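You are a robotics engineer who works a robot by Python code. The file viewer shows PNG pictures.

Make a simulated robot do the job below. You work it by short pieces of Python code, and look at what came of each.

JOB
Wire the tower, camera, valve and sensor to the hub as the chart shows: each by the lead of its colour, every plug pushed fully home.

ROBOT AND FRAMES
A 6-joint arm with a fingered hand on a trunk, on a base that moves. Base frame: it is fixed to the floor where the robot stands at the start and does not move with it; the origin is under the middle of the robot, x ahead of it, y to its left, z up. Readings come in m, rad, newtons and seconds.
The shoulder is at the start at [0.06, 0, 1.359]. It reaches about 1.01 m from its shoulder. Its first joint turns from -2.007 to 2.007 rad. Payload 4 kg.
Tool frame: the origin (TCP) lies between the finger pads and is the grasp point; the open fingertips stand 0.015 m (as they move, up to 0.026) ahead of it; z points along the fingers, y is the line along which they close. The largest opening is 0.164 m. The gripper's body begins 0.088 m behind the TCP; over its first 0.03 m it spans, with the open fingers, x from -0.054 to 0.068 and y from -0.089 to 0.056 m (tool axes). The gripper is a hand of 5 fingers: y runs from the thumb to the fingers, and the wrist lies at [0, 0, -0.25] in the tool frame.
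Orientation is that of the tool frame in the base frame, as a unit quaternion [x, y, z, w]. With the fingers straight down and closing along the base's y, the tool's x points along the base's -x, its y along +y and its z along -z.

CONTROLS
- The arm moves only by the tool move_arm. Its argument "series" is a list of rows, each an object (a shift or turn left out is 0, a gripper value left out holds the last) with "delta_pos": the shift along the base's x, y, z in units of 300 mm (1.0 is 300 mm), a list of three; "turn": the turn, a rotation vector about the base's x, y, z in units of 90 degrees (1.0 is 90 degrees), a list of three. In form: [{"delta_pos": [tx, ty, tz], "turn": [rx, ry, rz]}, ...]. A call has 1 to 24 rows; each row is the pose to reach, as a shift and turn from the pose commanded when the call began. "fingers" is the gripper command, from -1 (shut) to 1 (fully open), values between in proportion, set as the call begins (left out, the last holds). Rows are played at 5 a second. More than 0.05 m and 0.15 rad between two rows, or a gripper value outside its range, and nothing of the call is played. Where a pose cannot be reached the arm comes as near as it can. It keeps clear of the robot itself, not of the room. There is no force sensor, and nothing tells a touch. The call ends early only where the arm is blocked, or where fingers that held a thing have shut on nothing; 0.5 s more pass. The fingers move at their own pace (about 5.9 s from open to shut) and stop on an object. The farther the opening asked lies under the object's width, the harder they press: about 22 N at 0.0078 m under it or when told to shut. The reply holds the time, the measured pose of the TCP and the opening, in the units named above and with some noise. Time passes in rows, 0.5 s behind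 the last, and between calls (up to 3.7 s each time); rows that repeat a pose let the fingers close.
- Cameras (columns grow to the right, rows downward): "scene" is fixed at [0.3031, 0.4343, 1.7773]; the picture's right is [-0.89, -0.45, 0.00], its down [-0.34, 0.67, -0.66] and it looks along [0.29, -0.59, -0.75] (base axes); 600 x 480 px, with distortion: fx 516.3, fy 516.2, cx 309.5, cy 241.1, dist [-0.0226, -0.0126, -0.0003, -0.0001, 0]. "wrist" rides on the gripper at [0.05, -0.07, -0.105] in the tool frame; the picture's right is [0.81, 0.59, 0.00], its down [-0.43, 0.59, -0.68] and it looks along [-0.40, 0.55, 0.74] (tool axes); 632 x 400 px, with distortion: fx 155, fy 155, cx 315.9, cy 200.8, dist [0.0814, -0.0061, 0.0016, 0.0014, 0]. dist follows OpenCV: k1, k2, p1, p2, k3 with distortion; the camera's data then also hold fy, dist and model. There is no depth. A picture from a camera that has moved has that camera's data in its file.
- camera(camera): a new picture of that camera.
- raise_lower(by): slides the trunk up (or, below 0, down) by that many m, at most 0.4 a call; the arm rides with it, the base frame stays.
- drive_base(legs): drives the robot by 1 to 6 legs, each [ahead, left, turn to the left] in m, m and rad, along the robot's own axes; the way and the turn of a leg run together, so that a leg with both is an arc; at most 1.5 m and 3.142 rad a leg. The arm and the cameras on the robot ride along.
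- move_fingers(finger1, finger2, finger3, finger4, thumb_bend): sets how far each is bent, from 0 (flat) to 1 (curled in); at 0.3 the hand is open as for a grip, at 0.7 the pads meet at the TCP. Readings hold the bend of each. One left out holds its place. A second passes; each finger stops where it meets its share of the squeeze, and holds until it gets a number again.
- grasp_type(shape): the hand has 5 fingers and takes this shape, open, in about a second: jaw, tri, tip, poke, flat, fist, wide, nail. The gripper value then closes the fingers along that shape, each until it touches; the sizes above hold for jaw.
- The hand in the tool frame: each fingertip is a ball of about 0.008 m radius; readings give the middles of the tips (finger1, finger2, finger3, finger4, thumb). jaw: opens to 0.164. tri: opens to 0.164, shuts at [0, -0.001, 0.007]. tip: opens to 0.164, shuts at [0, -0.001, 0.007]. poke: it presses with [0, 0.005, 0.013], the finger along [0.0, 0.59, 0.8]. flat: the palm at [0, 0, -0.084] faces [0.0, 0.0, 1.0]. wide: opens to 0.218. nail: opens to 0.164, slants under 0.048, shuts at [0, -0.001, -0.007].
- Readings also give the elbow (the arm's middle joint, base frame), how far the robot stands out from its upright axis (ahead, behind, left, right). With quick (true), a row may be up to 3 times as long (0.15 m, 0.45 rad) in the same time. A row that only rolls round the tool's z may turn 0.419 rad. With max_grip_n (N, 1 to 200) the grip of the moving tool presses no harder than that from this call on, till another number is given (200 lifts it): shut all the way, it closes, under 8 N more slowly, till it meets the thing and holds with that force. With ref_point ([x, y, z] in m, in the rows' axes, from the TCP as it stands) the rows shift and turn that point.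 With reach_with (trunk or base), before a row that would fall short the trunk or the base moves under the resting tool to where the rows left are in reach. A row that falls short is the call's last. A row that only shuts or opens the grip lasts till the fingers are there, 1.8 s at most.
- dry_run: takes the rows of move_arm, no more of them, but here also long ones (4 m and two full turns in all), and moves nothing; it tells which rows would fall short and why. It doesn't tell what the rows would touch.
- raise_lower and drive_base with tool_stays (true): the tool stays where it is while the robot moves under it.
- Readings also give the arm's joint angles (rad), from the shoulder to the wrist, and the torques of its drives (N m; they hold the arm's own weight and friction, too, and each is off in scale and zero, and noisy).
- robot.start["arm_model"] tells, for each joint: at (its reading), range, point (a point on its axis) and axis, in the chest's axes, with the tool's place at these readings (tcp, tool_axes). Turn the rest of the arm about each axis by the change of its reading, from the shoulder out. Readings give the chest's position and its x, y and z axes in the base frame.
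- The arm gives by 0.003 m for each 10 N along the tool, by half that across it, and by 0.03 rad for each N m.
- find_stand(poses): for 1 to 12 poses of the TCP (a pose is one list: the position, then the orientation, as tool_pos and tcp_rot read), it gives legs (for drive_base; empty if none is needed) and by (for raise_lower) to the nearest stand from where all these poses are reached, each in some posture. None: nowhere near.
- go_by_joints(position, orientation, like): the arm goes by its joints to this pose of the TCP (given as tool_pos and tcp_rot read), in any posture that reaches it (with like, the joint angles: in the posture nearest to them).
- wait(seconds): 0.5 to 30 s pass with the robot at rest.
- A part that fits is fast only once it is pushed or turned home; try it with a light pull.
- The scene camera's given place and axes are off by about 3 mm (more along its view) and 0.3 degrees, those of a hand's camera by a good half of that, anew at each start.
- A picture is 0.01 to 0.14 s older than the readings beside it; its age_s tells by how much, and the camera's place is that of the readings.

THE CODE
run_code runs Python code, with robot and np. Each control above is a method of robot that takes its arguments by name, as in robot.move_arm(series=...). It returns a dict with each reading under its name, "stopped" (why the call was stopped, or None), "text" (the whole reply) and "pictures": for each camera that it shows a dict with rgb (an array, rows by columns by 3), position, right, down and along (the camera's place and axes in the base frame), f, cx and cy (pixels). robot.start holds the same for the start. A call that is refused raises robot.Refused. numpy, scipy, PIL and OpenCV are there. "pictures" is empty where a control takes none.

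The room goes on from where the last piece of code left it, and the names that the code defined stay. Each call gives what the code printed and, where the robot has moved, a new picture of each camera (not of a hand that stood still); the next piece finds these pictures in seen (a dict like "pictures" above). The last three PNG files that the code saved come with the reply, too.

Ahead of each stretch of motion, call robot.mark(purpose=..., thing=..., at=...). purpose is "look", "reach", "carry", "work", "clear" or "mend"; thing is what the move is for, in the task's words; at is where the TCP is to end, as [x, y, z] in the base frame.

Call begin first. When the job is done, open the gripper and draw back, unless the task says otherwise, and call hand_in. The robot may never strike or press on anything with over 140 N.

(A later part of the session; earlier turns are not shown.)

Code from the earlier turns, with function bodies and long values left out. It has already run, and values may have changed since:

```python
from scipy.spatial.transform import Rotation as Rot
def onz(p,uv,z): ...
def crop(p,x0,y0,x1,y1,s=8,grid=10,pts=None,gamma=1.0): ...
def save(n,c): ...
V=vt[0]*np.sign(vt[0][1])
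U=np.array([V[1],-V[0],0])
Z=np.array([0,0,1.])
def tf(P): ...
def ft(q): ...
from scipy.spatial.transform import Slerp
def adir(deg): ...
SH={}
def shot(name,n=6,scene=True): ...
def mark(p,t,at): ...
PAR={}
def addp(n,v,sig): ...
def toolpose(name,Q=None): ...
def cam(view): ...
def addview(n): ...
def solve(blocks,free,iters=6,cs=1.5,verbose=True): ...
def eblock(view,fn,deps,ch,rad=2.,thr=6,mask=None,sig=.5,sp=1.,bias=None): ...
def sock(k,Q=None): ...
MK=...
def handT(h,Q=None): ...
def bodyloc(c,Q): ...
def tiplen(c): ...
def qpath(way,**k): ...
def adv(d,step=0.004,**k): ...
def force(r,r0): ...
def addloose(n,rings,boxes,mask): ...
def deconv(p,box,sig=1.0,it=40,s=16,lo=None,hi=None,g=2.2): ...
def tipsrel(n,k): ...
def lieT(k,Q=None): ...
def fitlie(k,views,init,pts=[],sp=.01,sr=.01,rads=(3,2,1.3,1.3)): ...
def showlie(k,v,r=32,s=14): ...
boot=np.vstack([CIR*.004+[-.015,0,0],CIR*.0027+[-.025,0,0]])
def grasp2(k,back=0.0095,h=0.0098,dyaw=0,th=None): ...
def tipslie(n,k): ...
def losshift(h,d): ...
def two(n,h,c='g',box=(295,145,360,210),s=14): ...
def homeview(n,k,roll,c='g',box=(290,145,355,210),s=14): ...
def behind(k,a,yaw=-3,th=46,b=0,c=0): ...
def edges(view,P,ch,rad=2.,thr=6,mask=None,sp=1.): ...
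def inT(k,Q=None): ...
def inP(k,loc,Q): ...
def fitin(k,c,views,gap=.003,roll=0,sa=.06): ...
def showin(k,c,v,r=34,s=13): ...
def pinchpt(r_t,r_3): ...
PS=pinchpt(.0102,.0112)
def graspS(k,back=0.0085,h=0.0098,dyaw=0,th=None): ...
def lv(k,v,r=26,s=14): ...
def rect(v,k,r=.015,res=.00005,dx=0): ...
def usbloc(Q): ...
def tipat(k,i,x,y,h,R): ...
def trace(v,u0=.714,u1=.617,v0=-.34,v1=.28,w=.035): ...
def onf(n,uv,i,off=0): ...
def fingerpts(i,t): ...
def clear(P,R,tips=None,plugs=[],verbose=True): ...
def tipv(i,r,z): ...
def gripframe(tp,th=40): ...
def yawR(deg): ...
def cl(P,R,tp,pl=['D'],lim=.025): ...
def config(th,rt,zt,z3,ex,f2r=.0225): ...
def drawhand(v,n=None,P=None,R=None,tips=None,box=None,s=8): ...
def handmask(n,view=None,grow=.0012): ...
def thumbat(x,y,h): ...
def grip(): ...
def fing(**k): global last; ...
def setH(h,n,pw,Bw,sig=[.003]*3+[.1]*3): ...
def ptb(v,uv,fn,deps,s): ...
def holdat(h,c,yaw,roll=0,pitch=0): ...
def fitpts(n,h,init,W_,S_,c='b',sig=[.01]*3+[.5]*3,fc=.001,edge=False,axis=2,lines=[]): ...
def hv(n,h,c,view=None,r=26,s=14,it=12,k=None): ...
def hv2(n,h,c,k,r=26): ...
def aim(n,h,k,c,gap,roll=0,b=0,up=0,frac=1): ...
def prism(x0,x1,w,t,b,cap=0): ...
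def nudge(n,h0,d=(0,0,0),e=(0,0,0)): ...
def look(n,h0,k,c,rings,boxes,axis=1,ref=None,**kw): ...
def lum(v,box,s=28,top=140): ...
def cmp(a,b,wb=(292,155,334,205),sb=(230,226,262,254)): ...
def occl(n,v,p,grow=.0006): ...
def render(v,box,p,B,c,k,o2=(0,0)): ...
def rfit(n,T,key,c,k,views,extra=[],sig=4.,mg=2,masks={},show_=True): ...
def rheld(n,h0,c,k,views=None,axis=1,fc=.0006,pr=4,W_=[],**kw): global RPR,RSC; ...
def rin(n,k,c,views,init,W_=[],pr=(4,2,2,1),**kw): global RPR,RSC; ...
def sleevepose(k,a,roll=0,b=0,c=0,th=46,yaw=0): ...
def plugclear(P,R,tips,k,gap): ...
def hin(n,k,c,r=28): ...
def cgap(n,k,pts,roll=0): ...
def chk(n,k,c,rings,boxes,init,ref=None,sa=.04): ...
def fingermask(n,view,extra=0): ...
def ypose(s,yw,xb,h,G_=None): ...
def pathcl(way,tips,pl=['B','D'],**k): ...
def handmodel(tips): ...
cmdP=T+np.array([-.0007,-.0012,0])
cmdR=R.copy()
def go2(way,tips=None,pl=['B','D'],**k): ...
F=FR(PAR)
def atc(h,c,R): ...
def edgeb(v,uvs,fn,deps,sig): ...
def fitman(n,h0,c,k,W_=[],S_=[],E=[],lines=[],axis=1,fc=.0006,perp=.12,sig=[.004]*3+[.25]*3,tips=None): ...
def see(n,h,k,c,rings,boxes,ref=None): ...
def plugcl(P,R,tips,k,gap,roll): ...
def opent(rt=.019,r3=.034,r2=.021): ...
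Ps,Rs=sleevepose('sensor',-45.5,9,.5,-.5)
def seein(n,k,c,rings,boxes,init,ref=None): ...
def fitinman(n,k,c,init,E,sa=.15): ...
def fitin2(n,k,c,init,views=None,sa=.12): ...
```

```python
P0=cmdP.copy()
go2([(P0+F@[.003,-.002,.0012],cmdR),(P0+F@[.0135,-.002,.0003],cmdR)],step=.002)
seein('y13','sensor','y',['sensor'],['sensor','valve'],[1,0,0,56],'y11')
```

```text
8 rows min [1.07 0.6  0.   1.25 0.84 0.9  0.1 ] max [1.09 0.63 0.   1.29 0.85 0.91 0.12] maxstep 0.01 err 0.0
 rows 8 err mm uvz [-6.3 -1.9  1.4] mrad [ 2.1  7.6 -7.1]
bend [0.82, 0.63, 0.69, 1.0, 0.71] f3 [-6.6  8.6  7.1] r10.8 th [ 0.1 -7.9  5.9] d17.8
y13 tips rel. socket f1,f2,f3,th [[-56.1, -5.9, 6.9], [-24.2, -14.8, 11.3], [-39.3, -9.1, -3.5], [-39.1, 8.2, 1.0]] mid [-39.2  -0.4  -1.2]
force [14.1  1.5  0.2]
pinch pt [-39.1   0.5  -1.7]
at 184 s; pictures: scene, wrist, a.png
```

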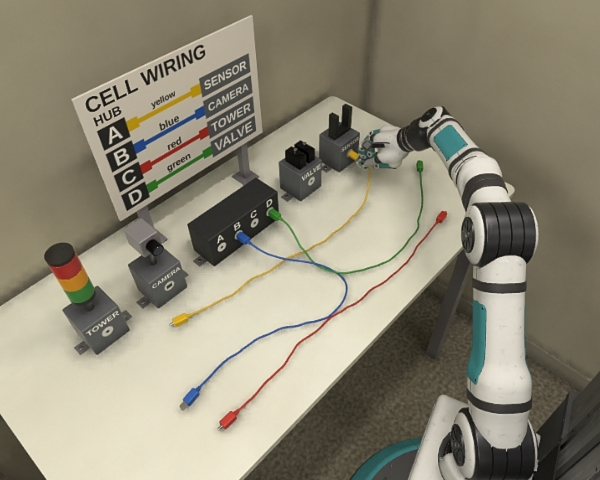

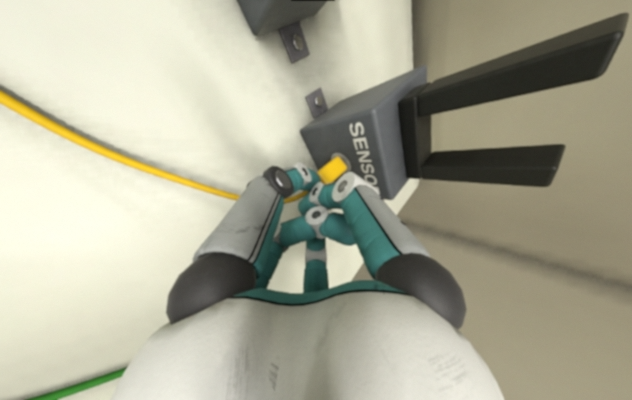

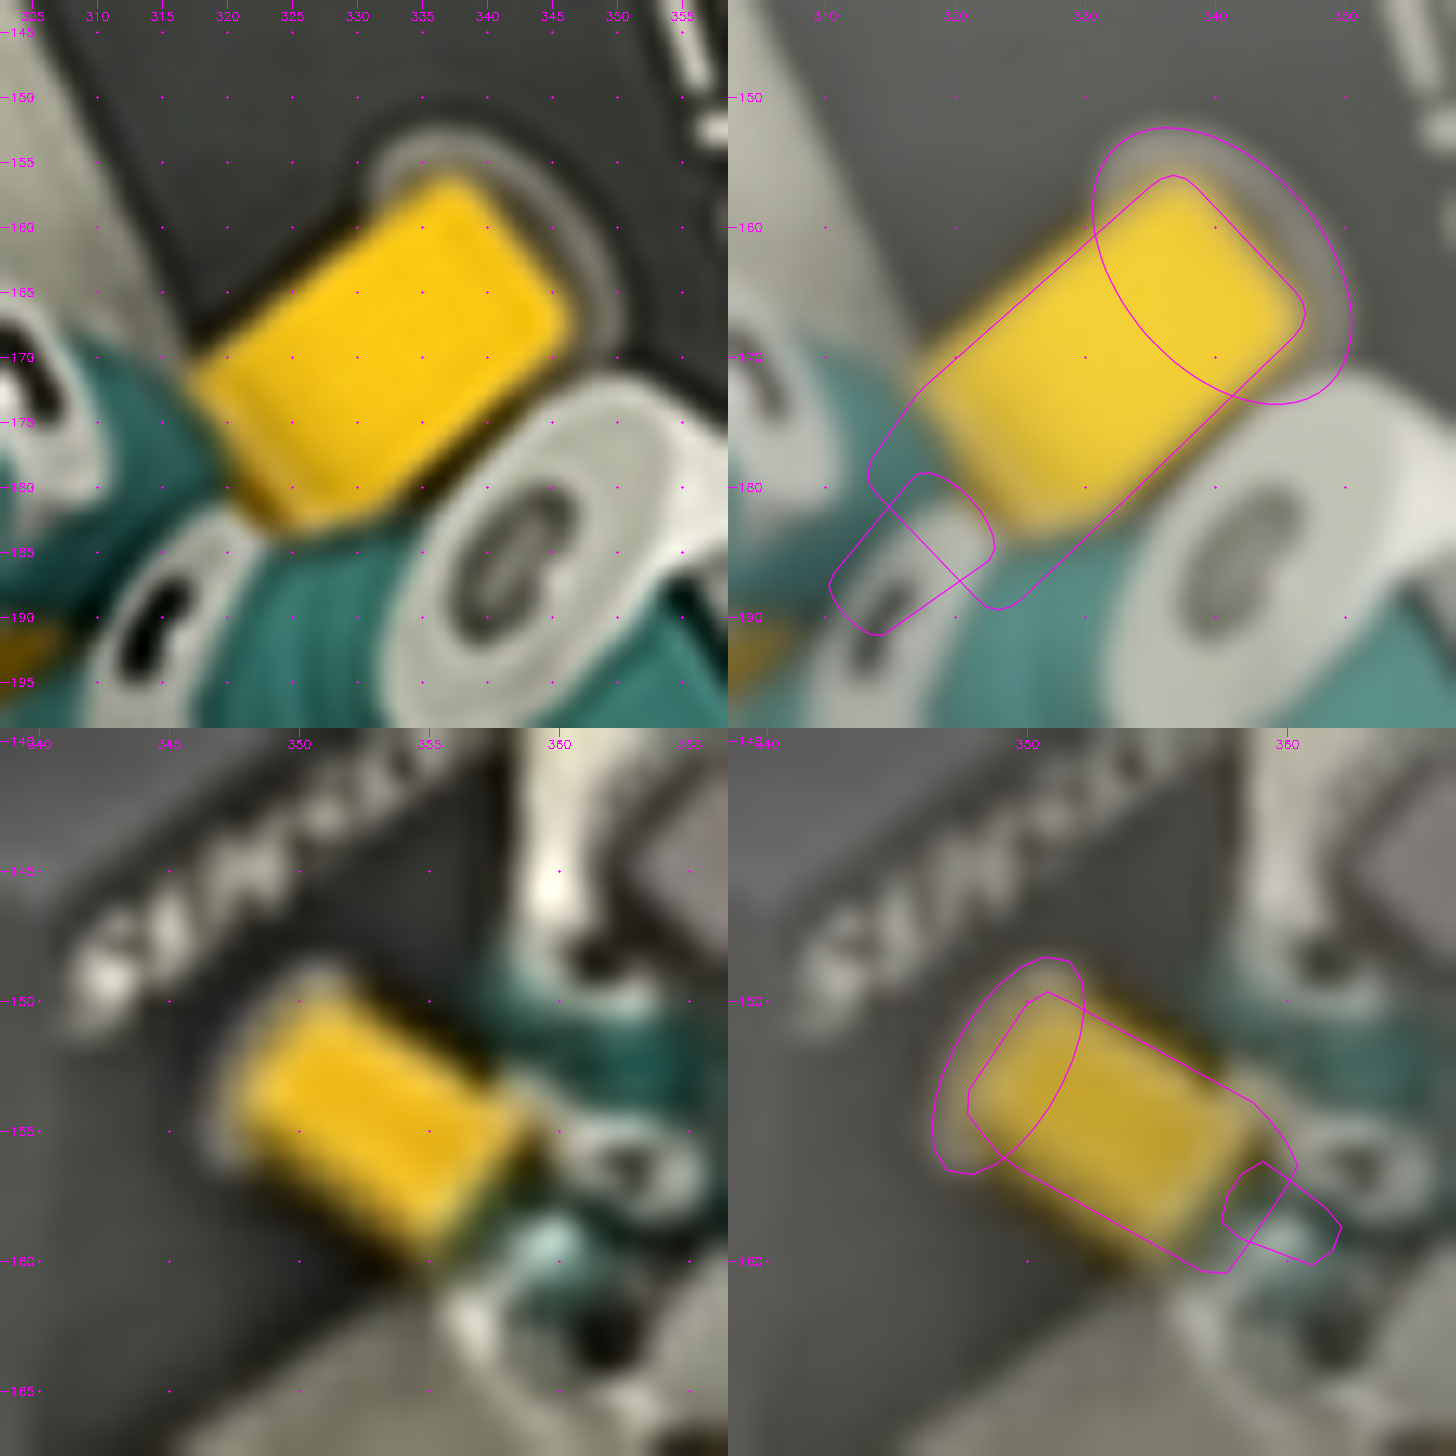

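```python
fitin2('y13','sensor','y',[1,0,0,56],['y13'],.02)
P0=cmdP.copy()
go2([(P0+F@[.0035,0,0],cmdR),(P0+F@[-.0105,0,.001],cmdR,.003)],step=.0015)
seein('y14','sensor','y',['sensor'],['sensor','valve'],[1,0,0,56],'y11')
fitin2('y14','sensor','y',[1,0,0,56],['y14'],.02)
print(onz(cam('y14_s'),np.array([419.,166]),.8683)@np.array([U,V]).T)
save('/tmp/b.png',crop(SH['y14_s'],330,110,480,260,7))
```

```text
sensor gap mm 2.13 +- 0.3 yaw,pitch,roll [-1.3 -0.7 63.2] [0.7 1.1 2.2] sleeve [-39.1   0.9  -0.5]
8 rows min [1.07 0.6  0.   1.23 0.84 0.91 0.1 ] max [1.09 0.64 0.   1.28 0.85 0.91 0.13] maxstep 0.02 err 0.0
 rows 8 err mm uvz [1.6 1.4 2. ] mrad [-1.6  2.5 -4.1]
bend [0.82, 0.63, 0.67, 1.0, 0.75] f3 [-5.1 11.3  8.3] r12.4 th [ 0.  -3.4  2.6] d16.6
y14 tips rel. socket f1,f2,f3,th [[-59.6, -3.7, 7.9], [-27.8, -12.6, 12.5], [-40.3, -9.0, -2.0], [-44.1, 5.7, 4.6]] mid [-42.2  -1.7   1.3]
force [-0.6  0.5 -1.4]
pinch pt [-42.6   2.8  -0.6]
sensor gap mm 1.63 +- 0.3 yaw,pitch,roll [-0. -0. 62.] [0.8 1.1 2.3] sleeve [-38.6   0.   -0. ]
[ 0.6696787  -0.49298933]
at 186 s; pictures: scene, wrist, a.png, b.png
```

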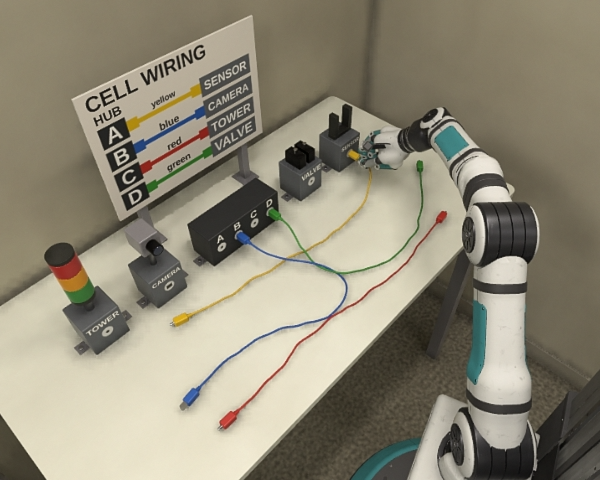

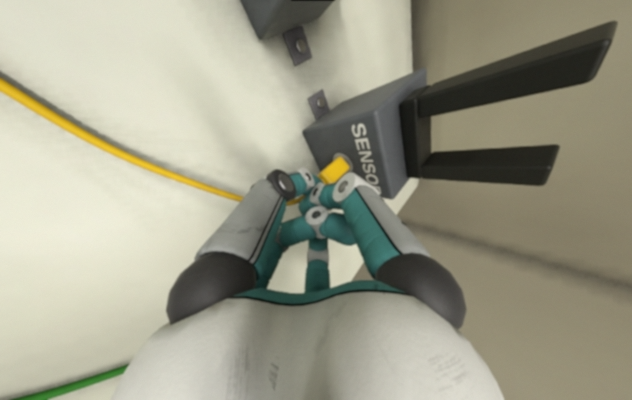

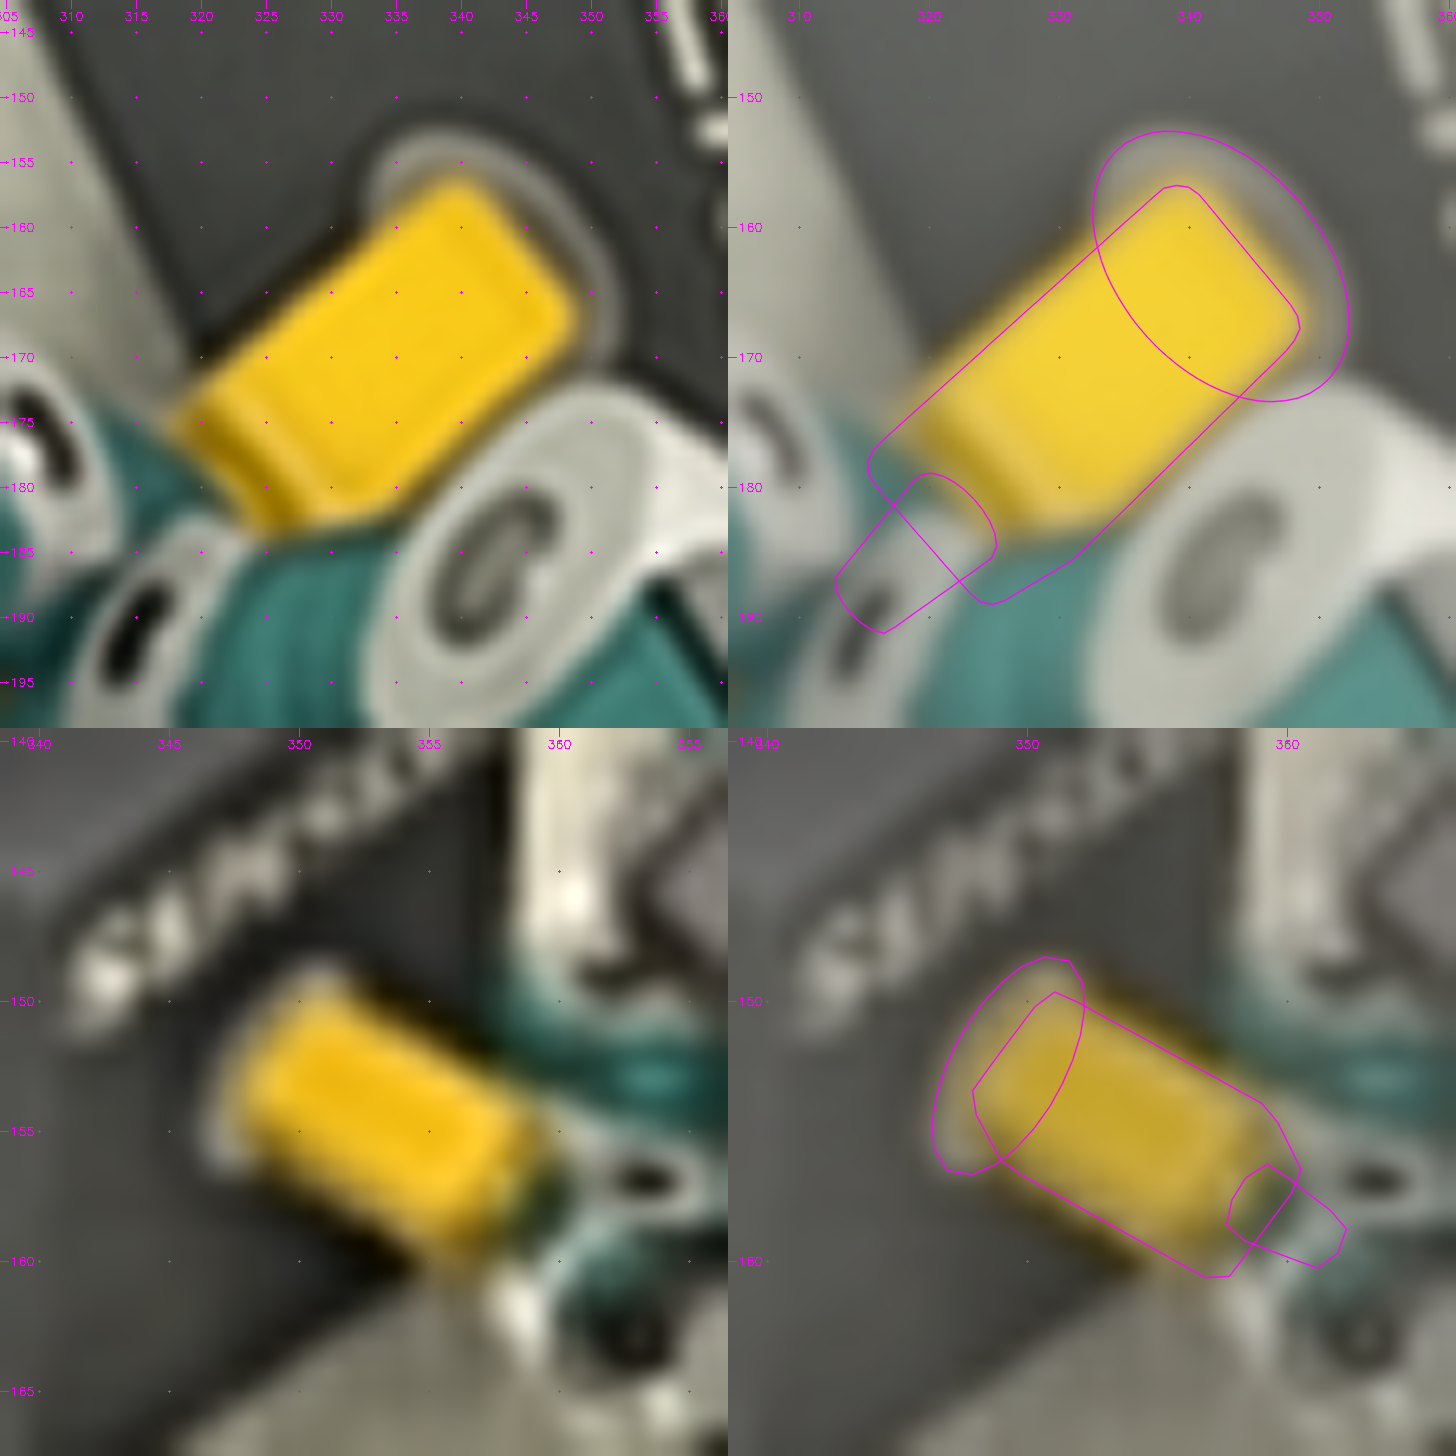

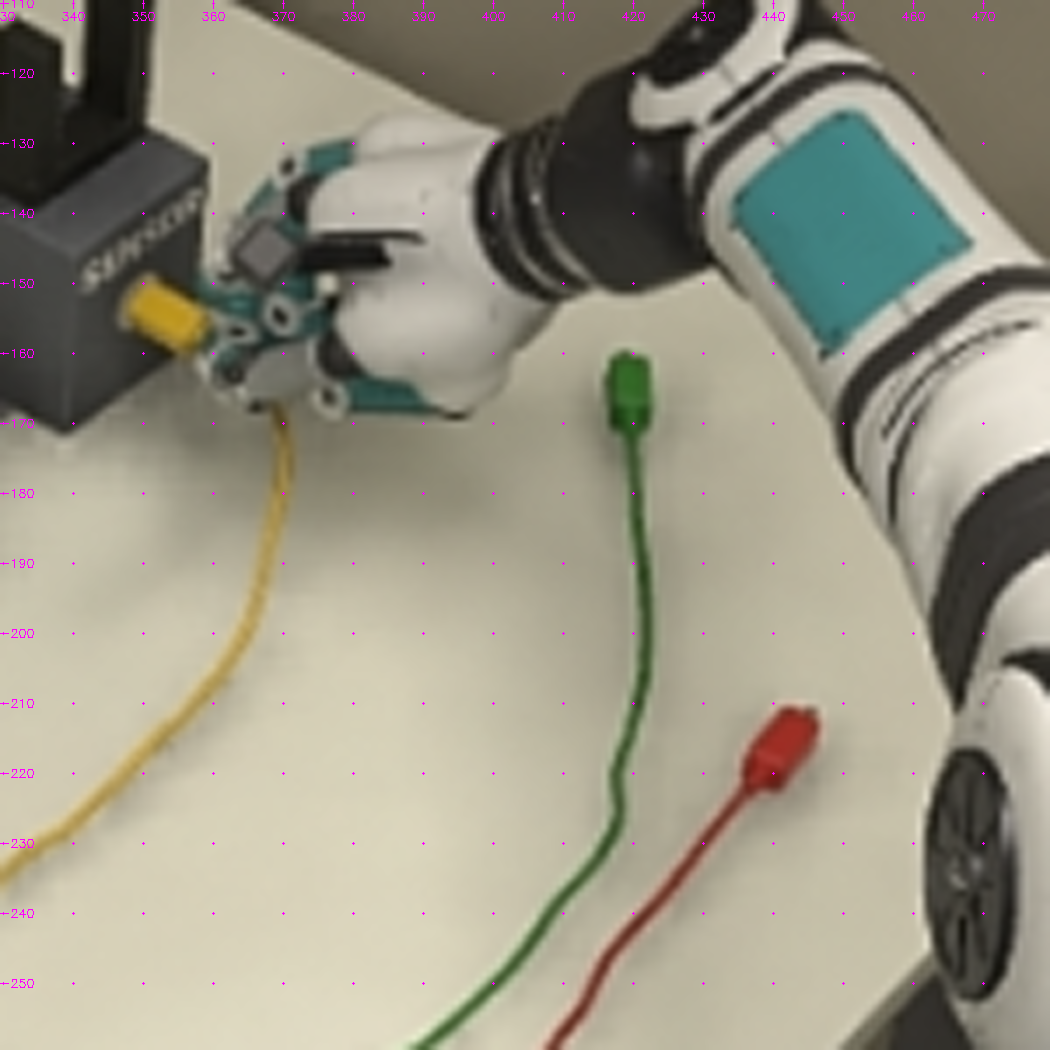

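```python
MK['y14_s']=None
fitlie('gR',['y4','y14_s'],[.671,-.494,np.radians(-45),0,0],rads=(3,2,1.3,1.3))
save('/tmp/a.png',np.vstack([lv('gR','y4',26,14),lv('gR','y14_s',13,28)]))
for n in('b4','b5','b6','b8','b9','b10','b11','b12','b13','b14','b15'):
    T,R=toolpose(n);t=np.array(SH[n]['r']['fingertips'])
    if 'H'+n in PAR:
        a,B=handT('H'+n);print(n,(PAR['H'+n][:3]*1e3).round(1),np.degrees(PAR['H'+n][3:]).round(1),((t[[0,1,2,4]]-a)@B*1e3).round(1).tolist())
tp,m,G,r3=config(46,.001,.0035,.0095,3,.0235);print(r3,(tp*1e3).round(1),((tp-m)@G*1e3).round(1))
```

```text
gR [ 669.6 -494.4] yaw,pitch,roll [-49.1   0.2   0.1] sd [0.33 0.56] [2.7 0.5 0.6] []
b6 [ -2.8 -10.3   1.8] [-65.5   0.6  -0.1] [[-23.8, -10.4, 7.8], [11.3, -19.1, 4.1], [-5.7, -2.8, -14.0], [-6.8, -0.9, 14.3]]
b8 [-3.6 -9.4 -2.8] [-70.3  21.1  11.8] [[-27.7, -6.6, 8.8], [1.8, -26.9, 1.6], [-6.8, -0.7, -14.6], [-9.6, -6.7, 14.9]]
b9 [-3.4 -7.2 -3.7] [-77.3  24.5  12.5] [[-28.3, -5.1, 6.9], [-0.8, -27.9, -3.7], [-7.8, -2.3, -14.9], [-11.4, -8.1, 14.2]]
b10 [-4.  -7.2 -3.8] [-74.7  24.7  14.1] [[-27.3, -6.9, 8.6], [-0.7, -28.4, -2.8], [-7.9, -1.1, -15.1], [-10.8, -7.9, 14.7]]
b11 [-6.7 -6.6 -3.7] [-79.1  20.8   8.9] [[-23.1, -9.4, 5.6], [4.5, -29.2, -4.8], [-4.1, -2.4, -15.2], [-6.7, -8.0, 15.1]]
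b12 [ -4.8 -11.2  -3.5] [-70.6  21.9  15.9] [[-26.1, -6.3, 11.1], [2.1, -27.8, 2.4], [-6.8, -1.7, -12.8], [-6.1, -8.1, 15.5]]
b13 [ -7.1 -10.3  -3.2] [-64.1  21.4  16.6] [[-24.8, -5.6, 10.4], [4.2, -28.4, 4.2], [-5.0, -4.5, -15.2], [-6.8, -9.0, 14.2]]
b14 [ -6.7 -10.5  -2.6] [-64.   24.9  17.2] [[-25.2, -2.4, 10.1], [2.5, -27.8, 4.2], [-6.1, -3.0, -14.5], [-6.9, -7.6, 15.0]]
b15 [-10.  -12.2  -1.2] [-64.7  22.9  17.6] [[-21.0, -3.1, 11.2], [7.3, -27.6, 4.4], [-1.8, -3.6, -15.1], [-3.3, -7.9, 15.0]]
0.026534254728247924 [[ -9.7   2.7 -11.8]
 [ 13.8  19.    7. ]
 [-15.6  21.5   9.5]
 [ 20.1   6.8 -46.6]
 [ -0.   -1.    3.5]] [[-16.4   9.3   6.3]
 [ 16.3   5.7  15.7]
 [  0.  -14.    0.7]
 [-21.8  32.1  45.9]
 [ -0.   14.   -0.7]]
at 186 s; pictures: a.png
```

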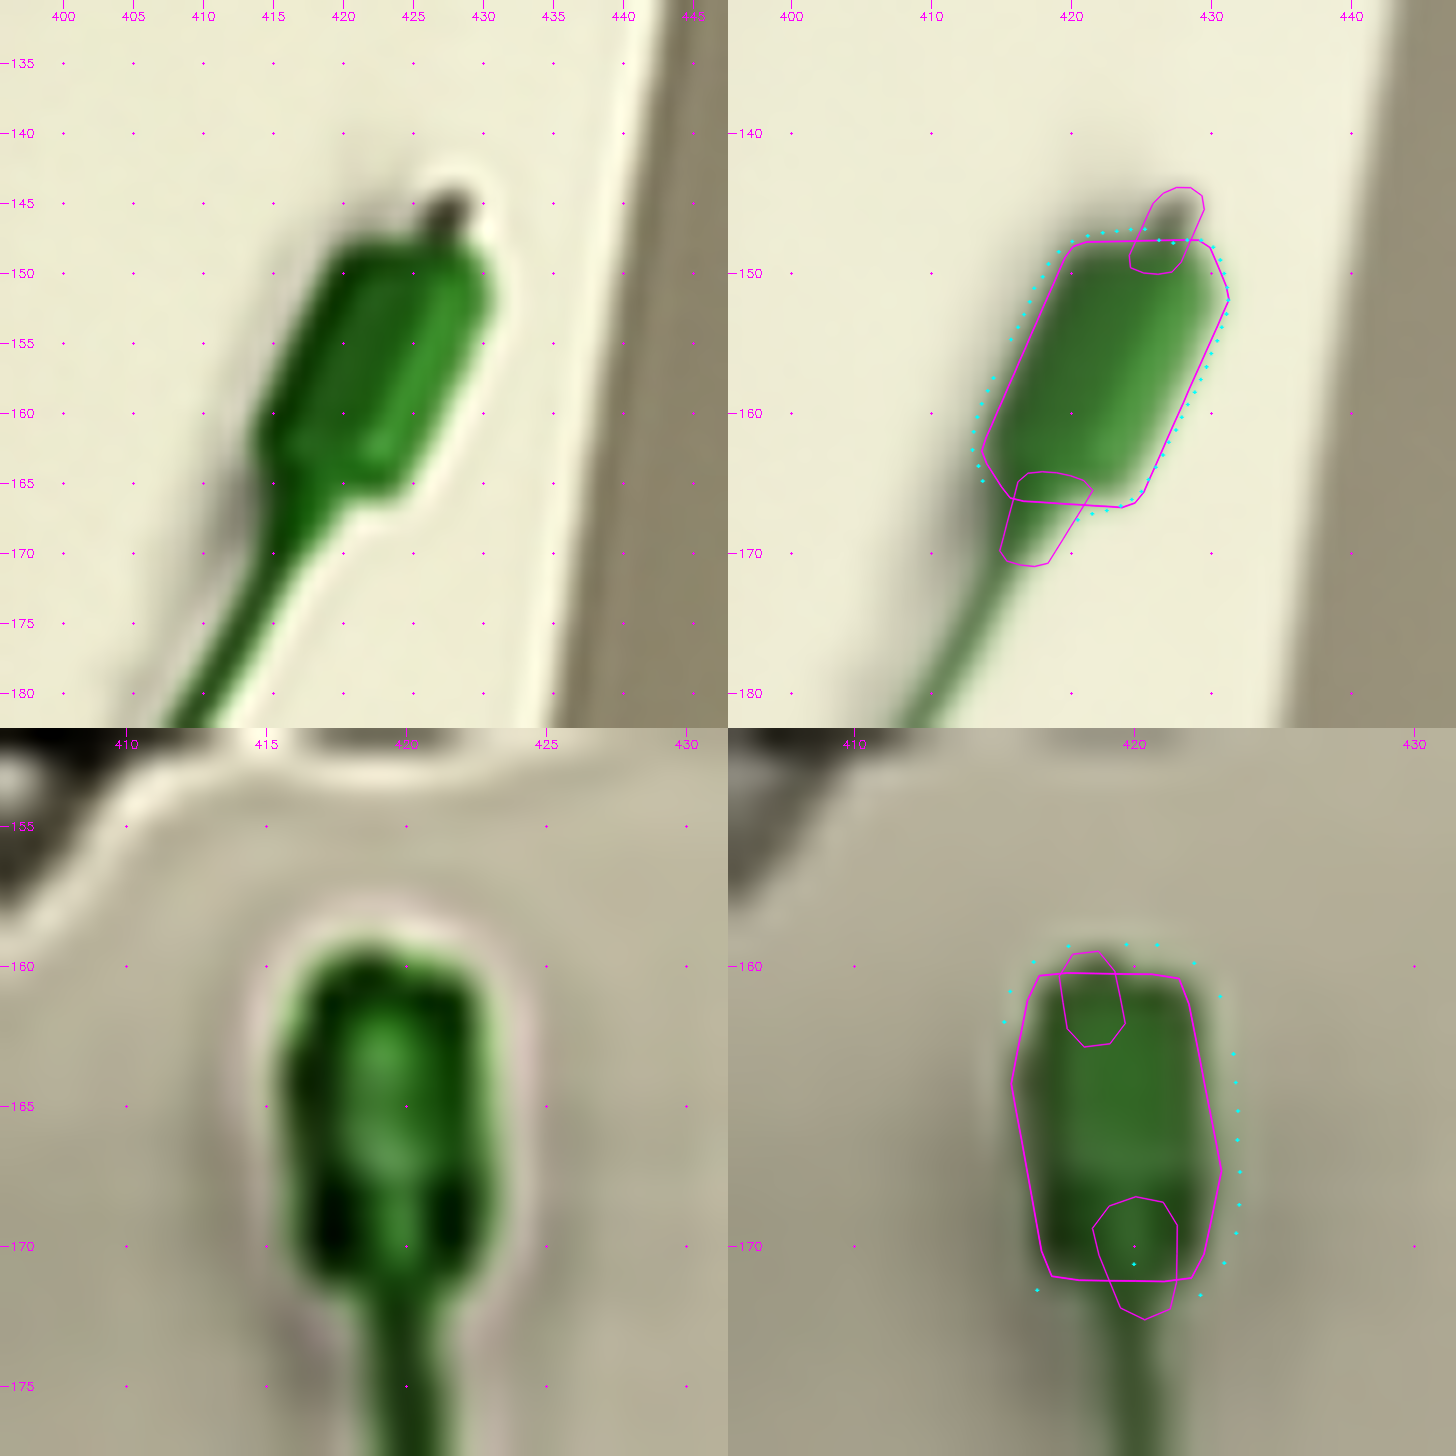

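```python
PAR['LgR'][2]=np.radians(-51)
tpa,m,G,r3=config(48,.001,.0035,.0095,3,.0215);print(((tpa-m)@G*1e3).round(1))
tpo=tpa.copy();tpo[2]=tipv(2,.0349,.007)
def anvil(k,x,y,h,G,tp,dyaw=0):
    yw=np.degrees(PAR['L'+k][2]);R=yawR(yw+dyaw)@G.T;p,B=lieT(k);a=adir(yw);c=p+x*a+y*np.cross(Z,a);c[2]=PAR['zt'][0]+h;return c-R@tp[4],R
Pg,Rg_=anvil('gR',-.0075,.017,.009,G,tpo)
print(cl(Pg,Rg_,tpo,['sensor'],.05),tf(Pg+Rg_@np.array([.057,-.08,-.119])),[(tf(Pg+Rg_@t)[2]-.8607).round(4) for t in tpo])
w1=(cmdP+F@[-.008,.004,.016],cmdR,.012)
w2=(ft([.70,-.44,.935]),Slerp([0,1],Rot.from_matrix([cmdR,Rg_]))(.6).as_matrix())
w3=(Pg+[0,0,.022],Rg_)
pathcl([w1,w2,w3,(Pg,Rg_)],tpo,['sensor'],step=.03,rstep=.11)
```

```text
[[-16.6   9.2   5.8]
 [ 14.7   6.3  14.6]
 [ -0.  -14.    0.7]
 [-23.3  32.1  45.1]
 [  0.   14.   -0.7]]
{'table': (1.0, 'th'), 'plugsensor': (41.2, 'cam')} [ 0.72791349 -0.34144753  0.92791687] [np.float64(0.0155), np.float64(0.0243), np.float64(0.0134), np.float64(0.0549), np.float64(0.009)]
{'plugsensor': (-0.0, 'th', 0), 'table': (1.0, 'th', 11)}
12 rows min [ 0.94  0.38  0.    1.3  -1.14  0.4   0.11] max [1.09 0.58 0.   1.62 0.84 0.91 2.18] maxstep 0.36 err 0.0
at 186 s; pictures: none, as the robot has not moved
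```

```python
mark('clear','yellow plug in the sensor',w1[0])
fing(thumb_bend=.655,finger3=.575)
mark('reach','green lead plug for the valve',Pg)
go2([w1,w2,w3],step=.03,rstep=.09)
fing(thumb_bend=.785)
shot('v1');addloose('v1',[],['sensor','valve'],handmask('v1')|MK['g39']);print(PAR['Tv1']*1e3)
MK['v1']=fingermask('v1','v1');L0=PAR['LgR'].copy()
fitlie('gR',['v1'],L0);tipslie('v1','gR')
save('/tmp/a.png',lv('gR','v1',30,12))
```

```text
t 187.4 None bend [0.82, 0.63, 0.6, 1.0, 0.65] f3 [-17.2  23.1   6.1] r28.8 th [  0.4 -17.9   6.1] d44.6
13 rows min [ 0.93  0.38  0.    1.3  -1.06  0.4   0.11] max [1.09 0.58 0.   1.6  0.84 0.91 2.09] maxstep 0.31 err 0.0
 rows 13 err mm uvz [ 2.1 -0.6  2. ] mrad [-3.1  0.3 -2.9]
t 191.3 None bend [0.83, 0.63, 0.57, 1.0, 0.73] f3 [-20.4  27.9   5.9] r34.6 th [-0.3  0.1  1.6] d34.6
[0. 0. 0. 0. 0. 0.]
gR [ 669.6 -494.4] yaw,pitch,roll [-51.    0.2   0.1] sd [20. 20.] [22.9  0.6  0.6] []
tips in plug f1,f2,f3,th [[-23.8, 8.9, 35.0], [9.3, 9.5, 41.0], [-10.2, -17.1, 29.9], [-7.1, 17.2, 26.5]]
at 191 s; pictures: scene, wrist, a.png
```

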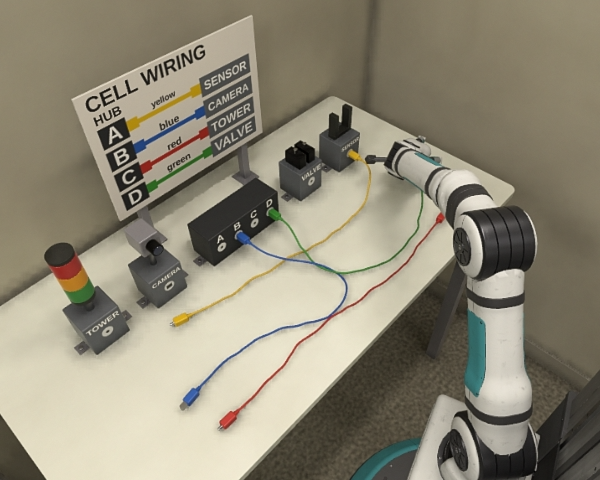

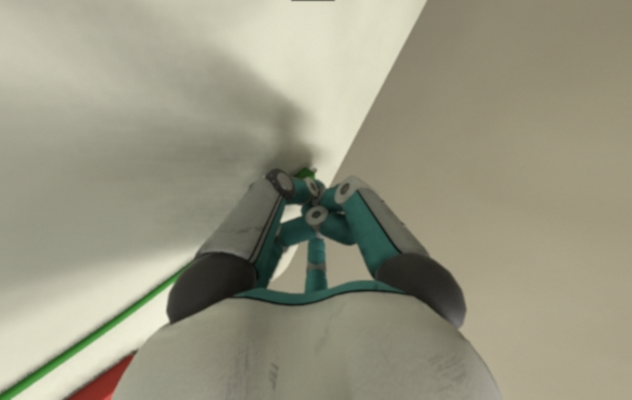

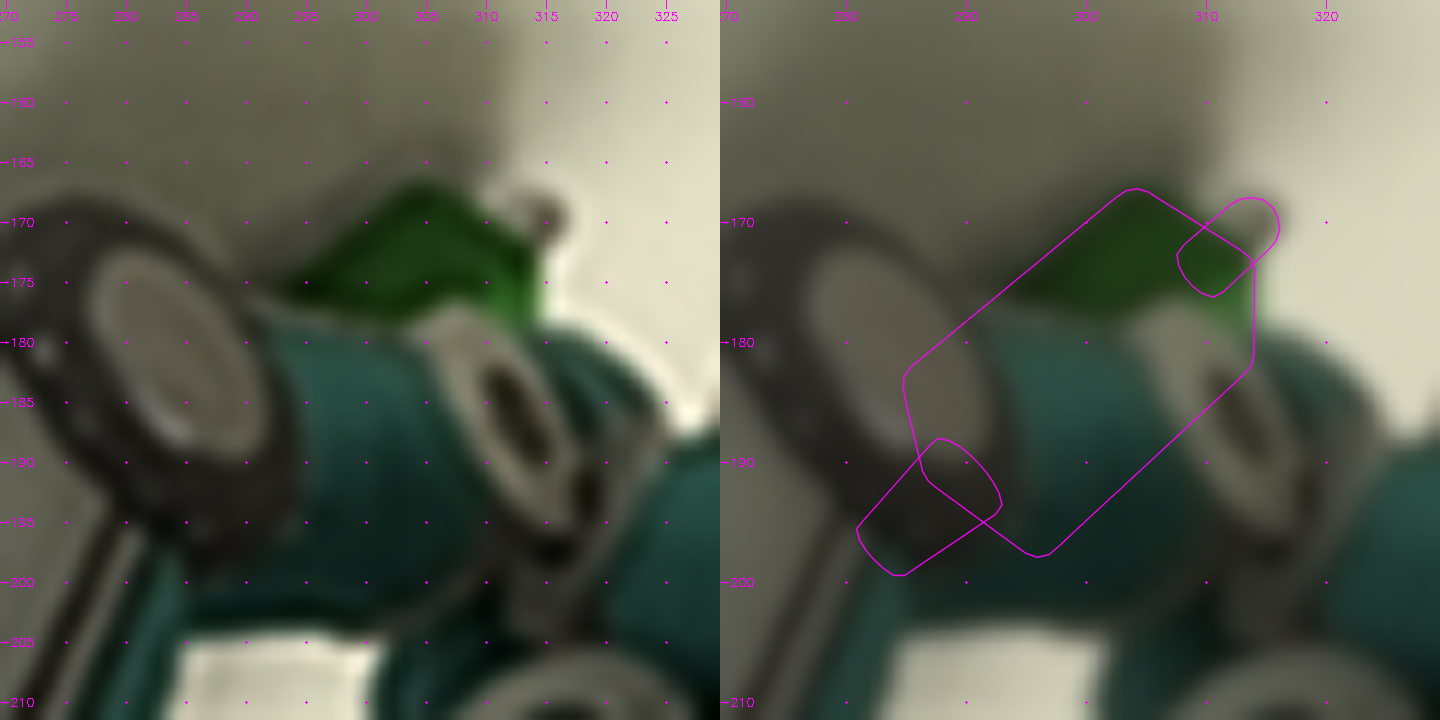

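```python
tpa2,m2_,G2_,r3=config(48,-.002,-.001,.011,0,.0215);print(r3,((tpa2-m2_)@G2_*1e3).round(1),Rot.from_matrix(G.T@G2_).as_euler('ZYX',degrees=True))
tpo=tpa2.copy();tpo[2]=tipv(2,.0346,.0065)
Pg,Rg_=anvil('gR',-.0075,.0163,.0095,G2_,tpo)
p,B=lieT('gR');print(((Pg+tpo@Rg_.T-p)@B*1e3).round(1),cl(Pg,Rg_,tpo,['sensor'],.05),tf(Pg+Rg_@np.array([.057,-.08,-.119])))
M=handmodel(tpo);print([((Pg+M[k][:,:3]@Rg_.T)[:,2]-M[k][:,3]-.8607).round(4)[[4,9,14]] for k in('th','f3','f4')])
qpath([(Pg,Rg_)],step=.008)
```

```text
0.026888927007967876 [[-16.1   9.2   6.6]
 [ 16.5   6.8  11.7]
 [  0.  -14.    0. ]
 [-17.3  41.5  38.1]
 [ -0.   14.   -0. ]] [ 7.65370794 -0.76260738  8.07540131]
[[-23.7  11.5   8.3]
 [  9.    9.2  13.5]
 [-13.  -16.7   6.7]
 [-25.   43.9  39.7]
 [ -7.5  16.3   1.8]] {'table': (-9.0, 'th'), 'sensor': (49.0, 'cam'), 'plugsensor': (14.6, 'cam')} [ 0.7528853  -0.34799062  0.90519747]
[array([-0.009 , -0.0034,  0.0015]), array([0.0383, 0.0189, 0.0064]), array([0.0003, 0.0177, 0.0394])]
4 rows min [ 0.87  0.48  0.    1.52 -1.22  0.54  2.14] max [ 0.92  0.57  0.    1.58 -1.11  0.72  2.26] maxstep 0.07 err 0.0
at 191 s; pictures: none, as the robot has not moved
```

```python
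for tt in(tipv(4,.001,.0035),tipv(4,0,.0016),tipv(4,-.002,-.001)):
    tpo[4]=tt
    Pg,Rg_=anvil('gR',-.0075,.0163,.0105,G,tpo)
    M=handmodel(tpo);print(((Pg+tpo@Rg_.T-p)@B*1e3).round(1).tolist(),[((Pg+M[k][:,:3]@Rg_.T)[:,2]-M[k][:,3]-.8607).round(4)[[4,9,14]] for k in('th','f3','f4')],((Pg-toolpose('v1')[0])@B*1e3).round(1))
for n in('b4','b5','b6'):
    T,R=toolpose(n);M=handmodel(SH[n]['r']['fingertips']);print(n,T[2]-.8607,[((T+M[k][:,:3]@R.T)[:,2]-M[k][:,3]-.8607).round(4)[[4,9,14]] for k in('th','f3','f4')])
print(toolpose('v1')[0][2]-.8607)
save('/tmp/a.png',np.hstack([deconv(SH[v],(280,160,335,215),s=9,it=12) for v in('v1','b5','b6')]))
```

```text
[[-25.5, 7.4, 12.9], [7.1, 8.7, 18.2], [-11.2, -18.7, 7.5], [-31.0, 34.5, 48.5], [-7.5, 16.3, 2.8]] [array([0.004 , 0.0026, 0.0025]), array([0.0377, 0.0181, 0.0072]), array([0.0065, 0.025 , 0.0483])] [ -1.7  -1.5 -22.1]
[[-24.3, 7.7, 11.1], [8.3, 9.0, 16.4], [-10.0, -18.4, 5.8], [-29.8, 34.8, 46.8], [-7.5, 16.3, 2.8]] [array([0.0013, 0.0014, 0.0025]), array([0.0359, 0.0164, 0.0054]), array([0.0047, 0.0232, 0.0465])] [ -0.5  -1.2 -23.8]
[[-22.8, 8.6, 8.3], [9.8, 9.9, 13.6], [-8.5, -17.5, 3.0], [-28.3, 35.7, 44.0], [-7.5, 16.3, 2.8]] [array([-0.002 ,  0.0001,  0.0025]), array([0.0331, 0.0136, 0.0026]), array([0.0019, 0.0204, 0.0437])] [  1.   -0.3 -26.6]
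b4 0.04159999999999997 [array([0.0312, 0.0299, 0.03  ]), array([0.0675, 0.0472, 0.0355]), array([0.0364, 0.054 , 0.0772])]
b5 0.012199999999999989 [array([0.0018, 0.0006, 0.0006]), array([0.038 , 0.0177, 0.0061]), array([0.007 , 0.0246, 0.0478])]
b6 0.012599999999999945 [array([0.0028, 0.0012, 0.001 ]), array([0.035 , 0.0147, 0.0022]), array([0.0074, 0.025 , 0.0482])]
0.0353
at 191 s; pictures: a.png
```

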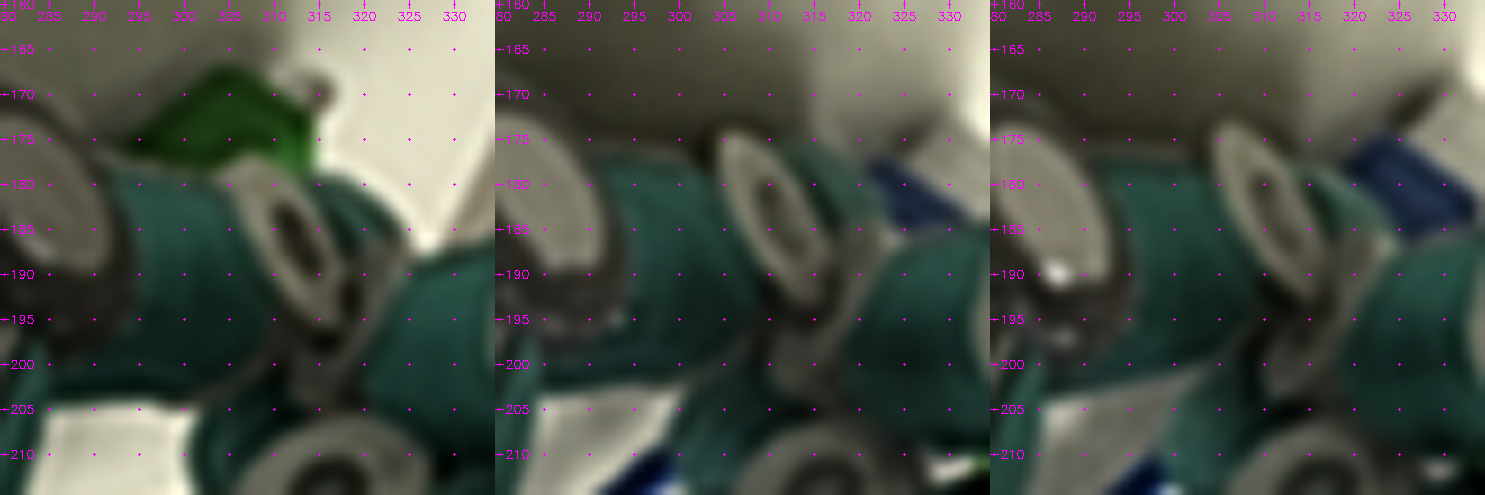

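```python
go2([(cmdP+B@[-.0007,-.0008,-.0235],cmdR)],step=.007)
r0=dict(last)
fing(finger3=.69)
shot('v2');addview('v2');tipslie('v2','gR');print(force(last,SH['v1']['r']))
setH('Hv2','v2',*lieT('gR'));print(PAR['Hv2'][:3]*1e3,np.degrees(PAR['Hv2'][3:]))
save('/tmp/a.png',hv('v2','Hv2','g',r=32,s=12))
```

```text
4 rows min [ 0.94  0.46  0.    1.6  -1.15  0.47  2.11] max [ 0.94  0.48  0.    1.62 -1.08  0.49  2.19] maxstep 0.03 err 0.0
 rows 4 err mm uvz [-0.6 -0.1 -0.1] mrad [-1.2  2.2 -1.6]
t 193.8 None bend [0.83, 0.63, 0.58, 1.0, 0.78] f3 [-17.8  24.2  12.4] r30.0 th [ 0.7  1.6 -0.6] d32.0
tips in plug f1,f2,f3,th [[-27.7, 9.0, 10.3], [5.6, 7.4, 17.4], [-8.2, -16.4, 1.4], [-11.5, 15.2, 5.6]]
[ 0.1  0.7 -2.6]
[ -0.1626661  -13.16569482   0.80998573] [23.75155697  4.70152294 -1.12064282]
at 194 s; pictures: scene, wrist, a.png
```

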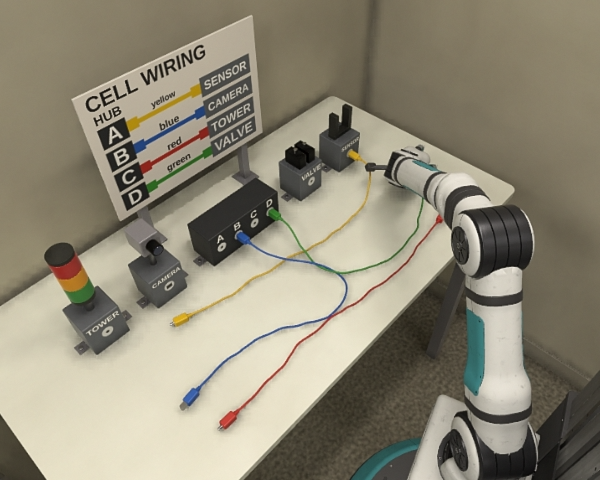

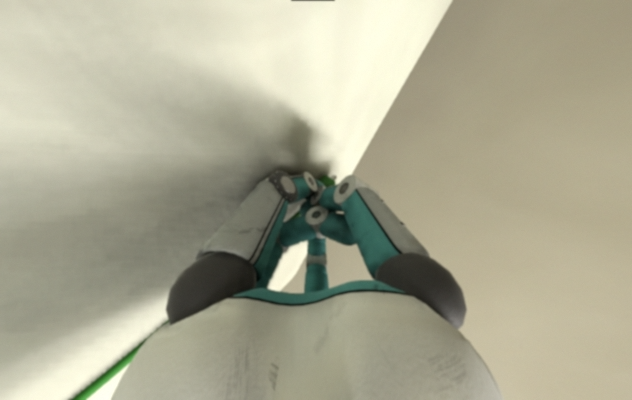

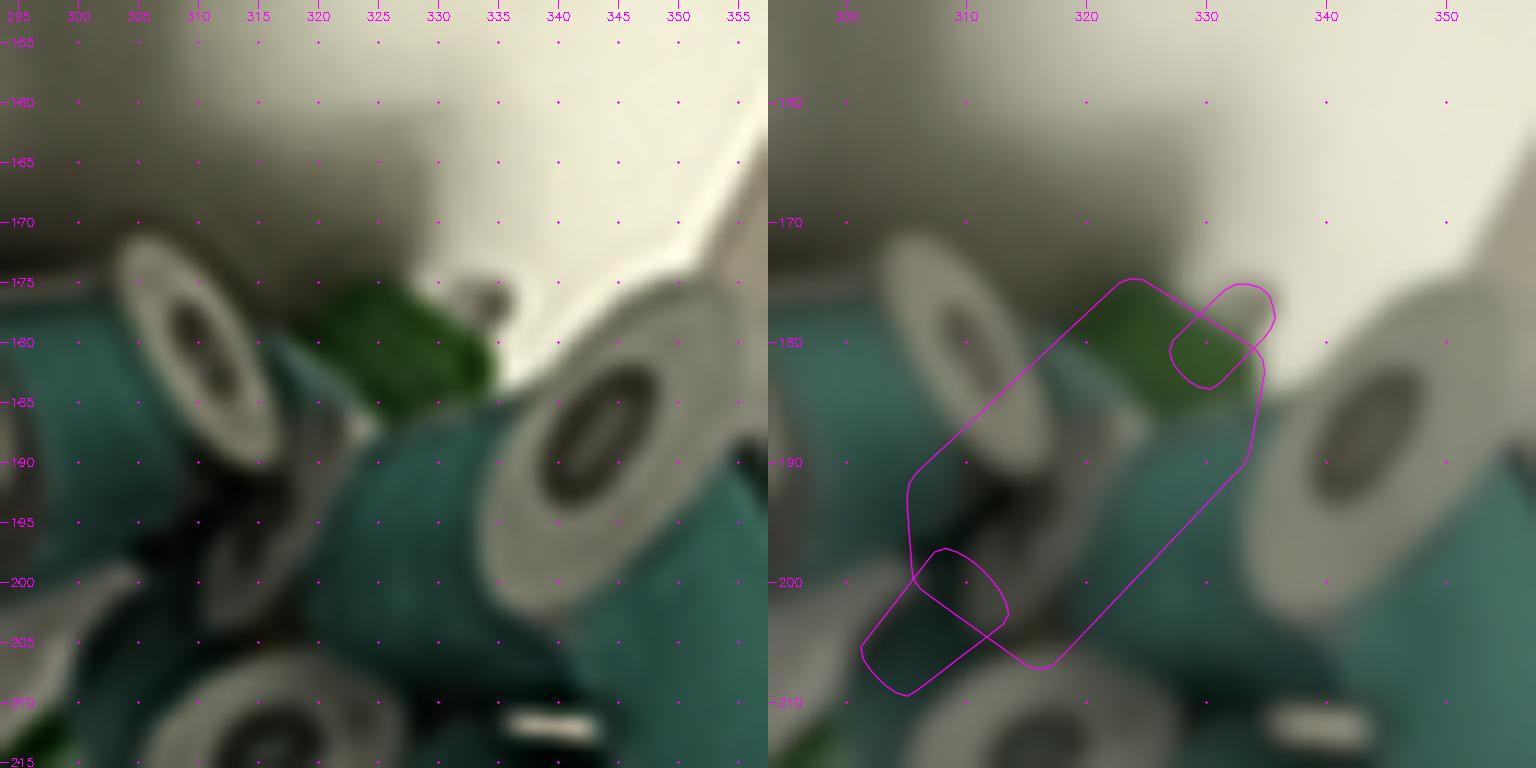

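```python
mark('carry','green lead plug to the valve',sock('valve')-.045*F[:,0])
go2([(cmdP+[0,0,.012],cmdR)],step=.004);grip()
shot('v3');addview('v3')
save('/tmp/a.png',hv('v3','Hv2','g',r=32,s=12))
a,Bh=handT('Hv2');print(((np.array(last['fingertips'])[[0,1,2,4]]-a)@Bh*1e3).round(1).tolist())
```

```text
3 rows min [ 0.94  0.47  0.    1.61 -1.13  0.48  2.14] max [ 0.94  0.48  0.    1.62 -1.1   0.48  2.17] maxstep 0.02 err 0.0
 rows 3 err mm uvz [-0.7  0.9 -0. ] mrad [-5.3 -0.3 -5.5]
bend [0.83, 0.63, 0.58, 1.0, 0.78] f3 [-18.   22.3  12.6] r28.7 th [ 0.7  1.6 -0.6] d30.9
[[-27.8, 8.7, 9.6], [5.6, 7.4, 17.4], [-8.6, -15.1, 0.0], [-11.5, 15.2, 5.6]]
at 195 s; pictures: scene, wrist, a.png
```

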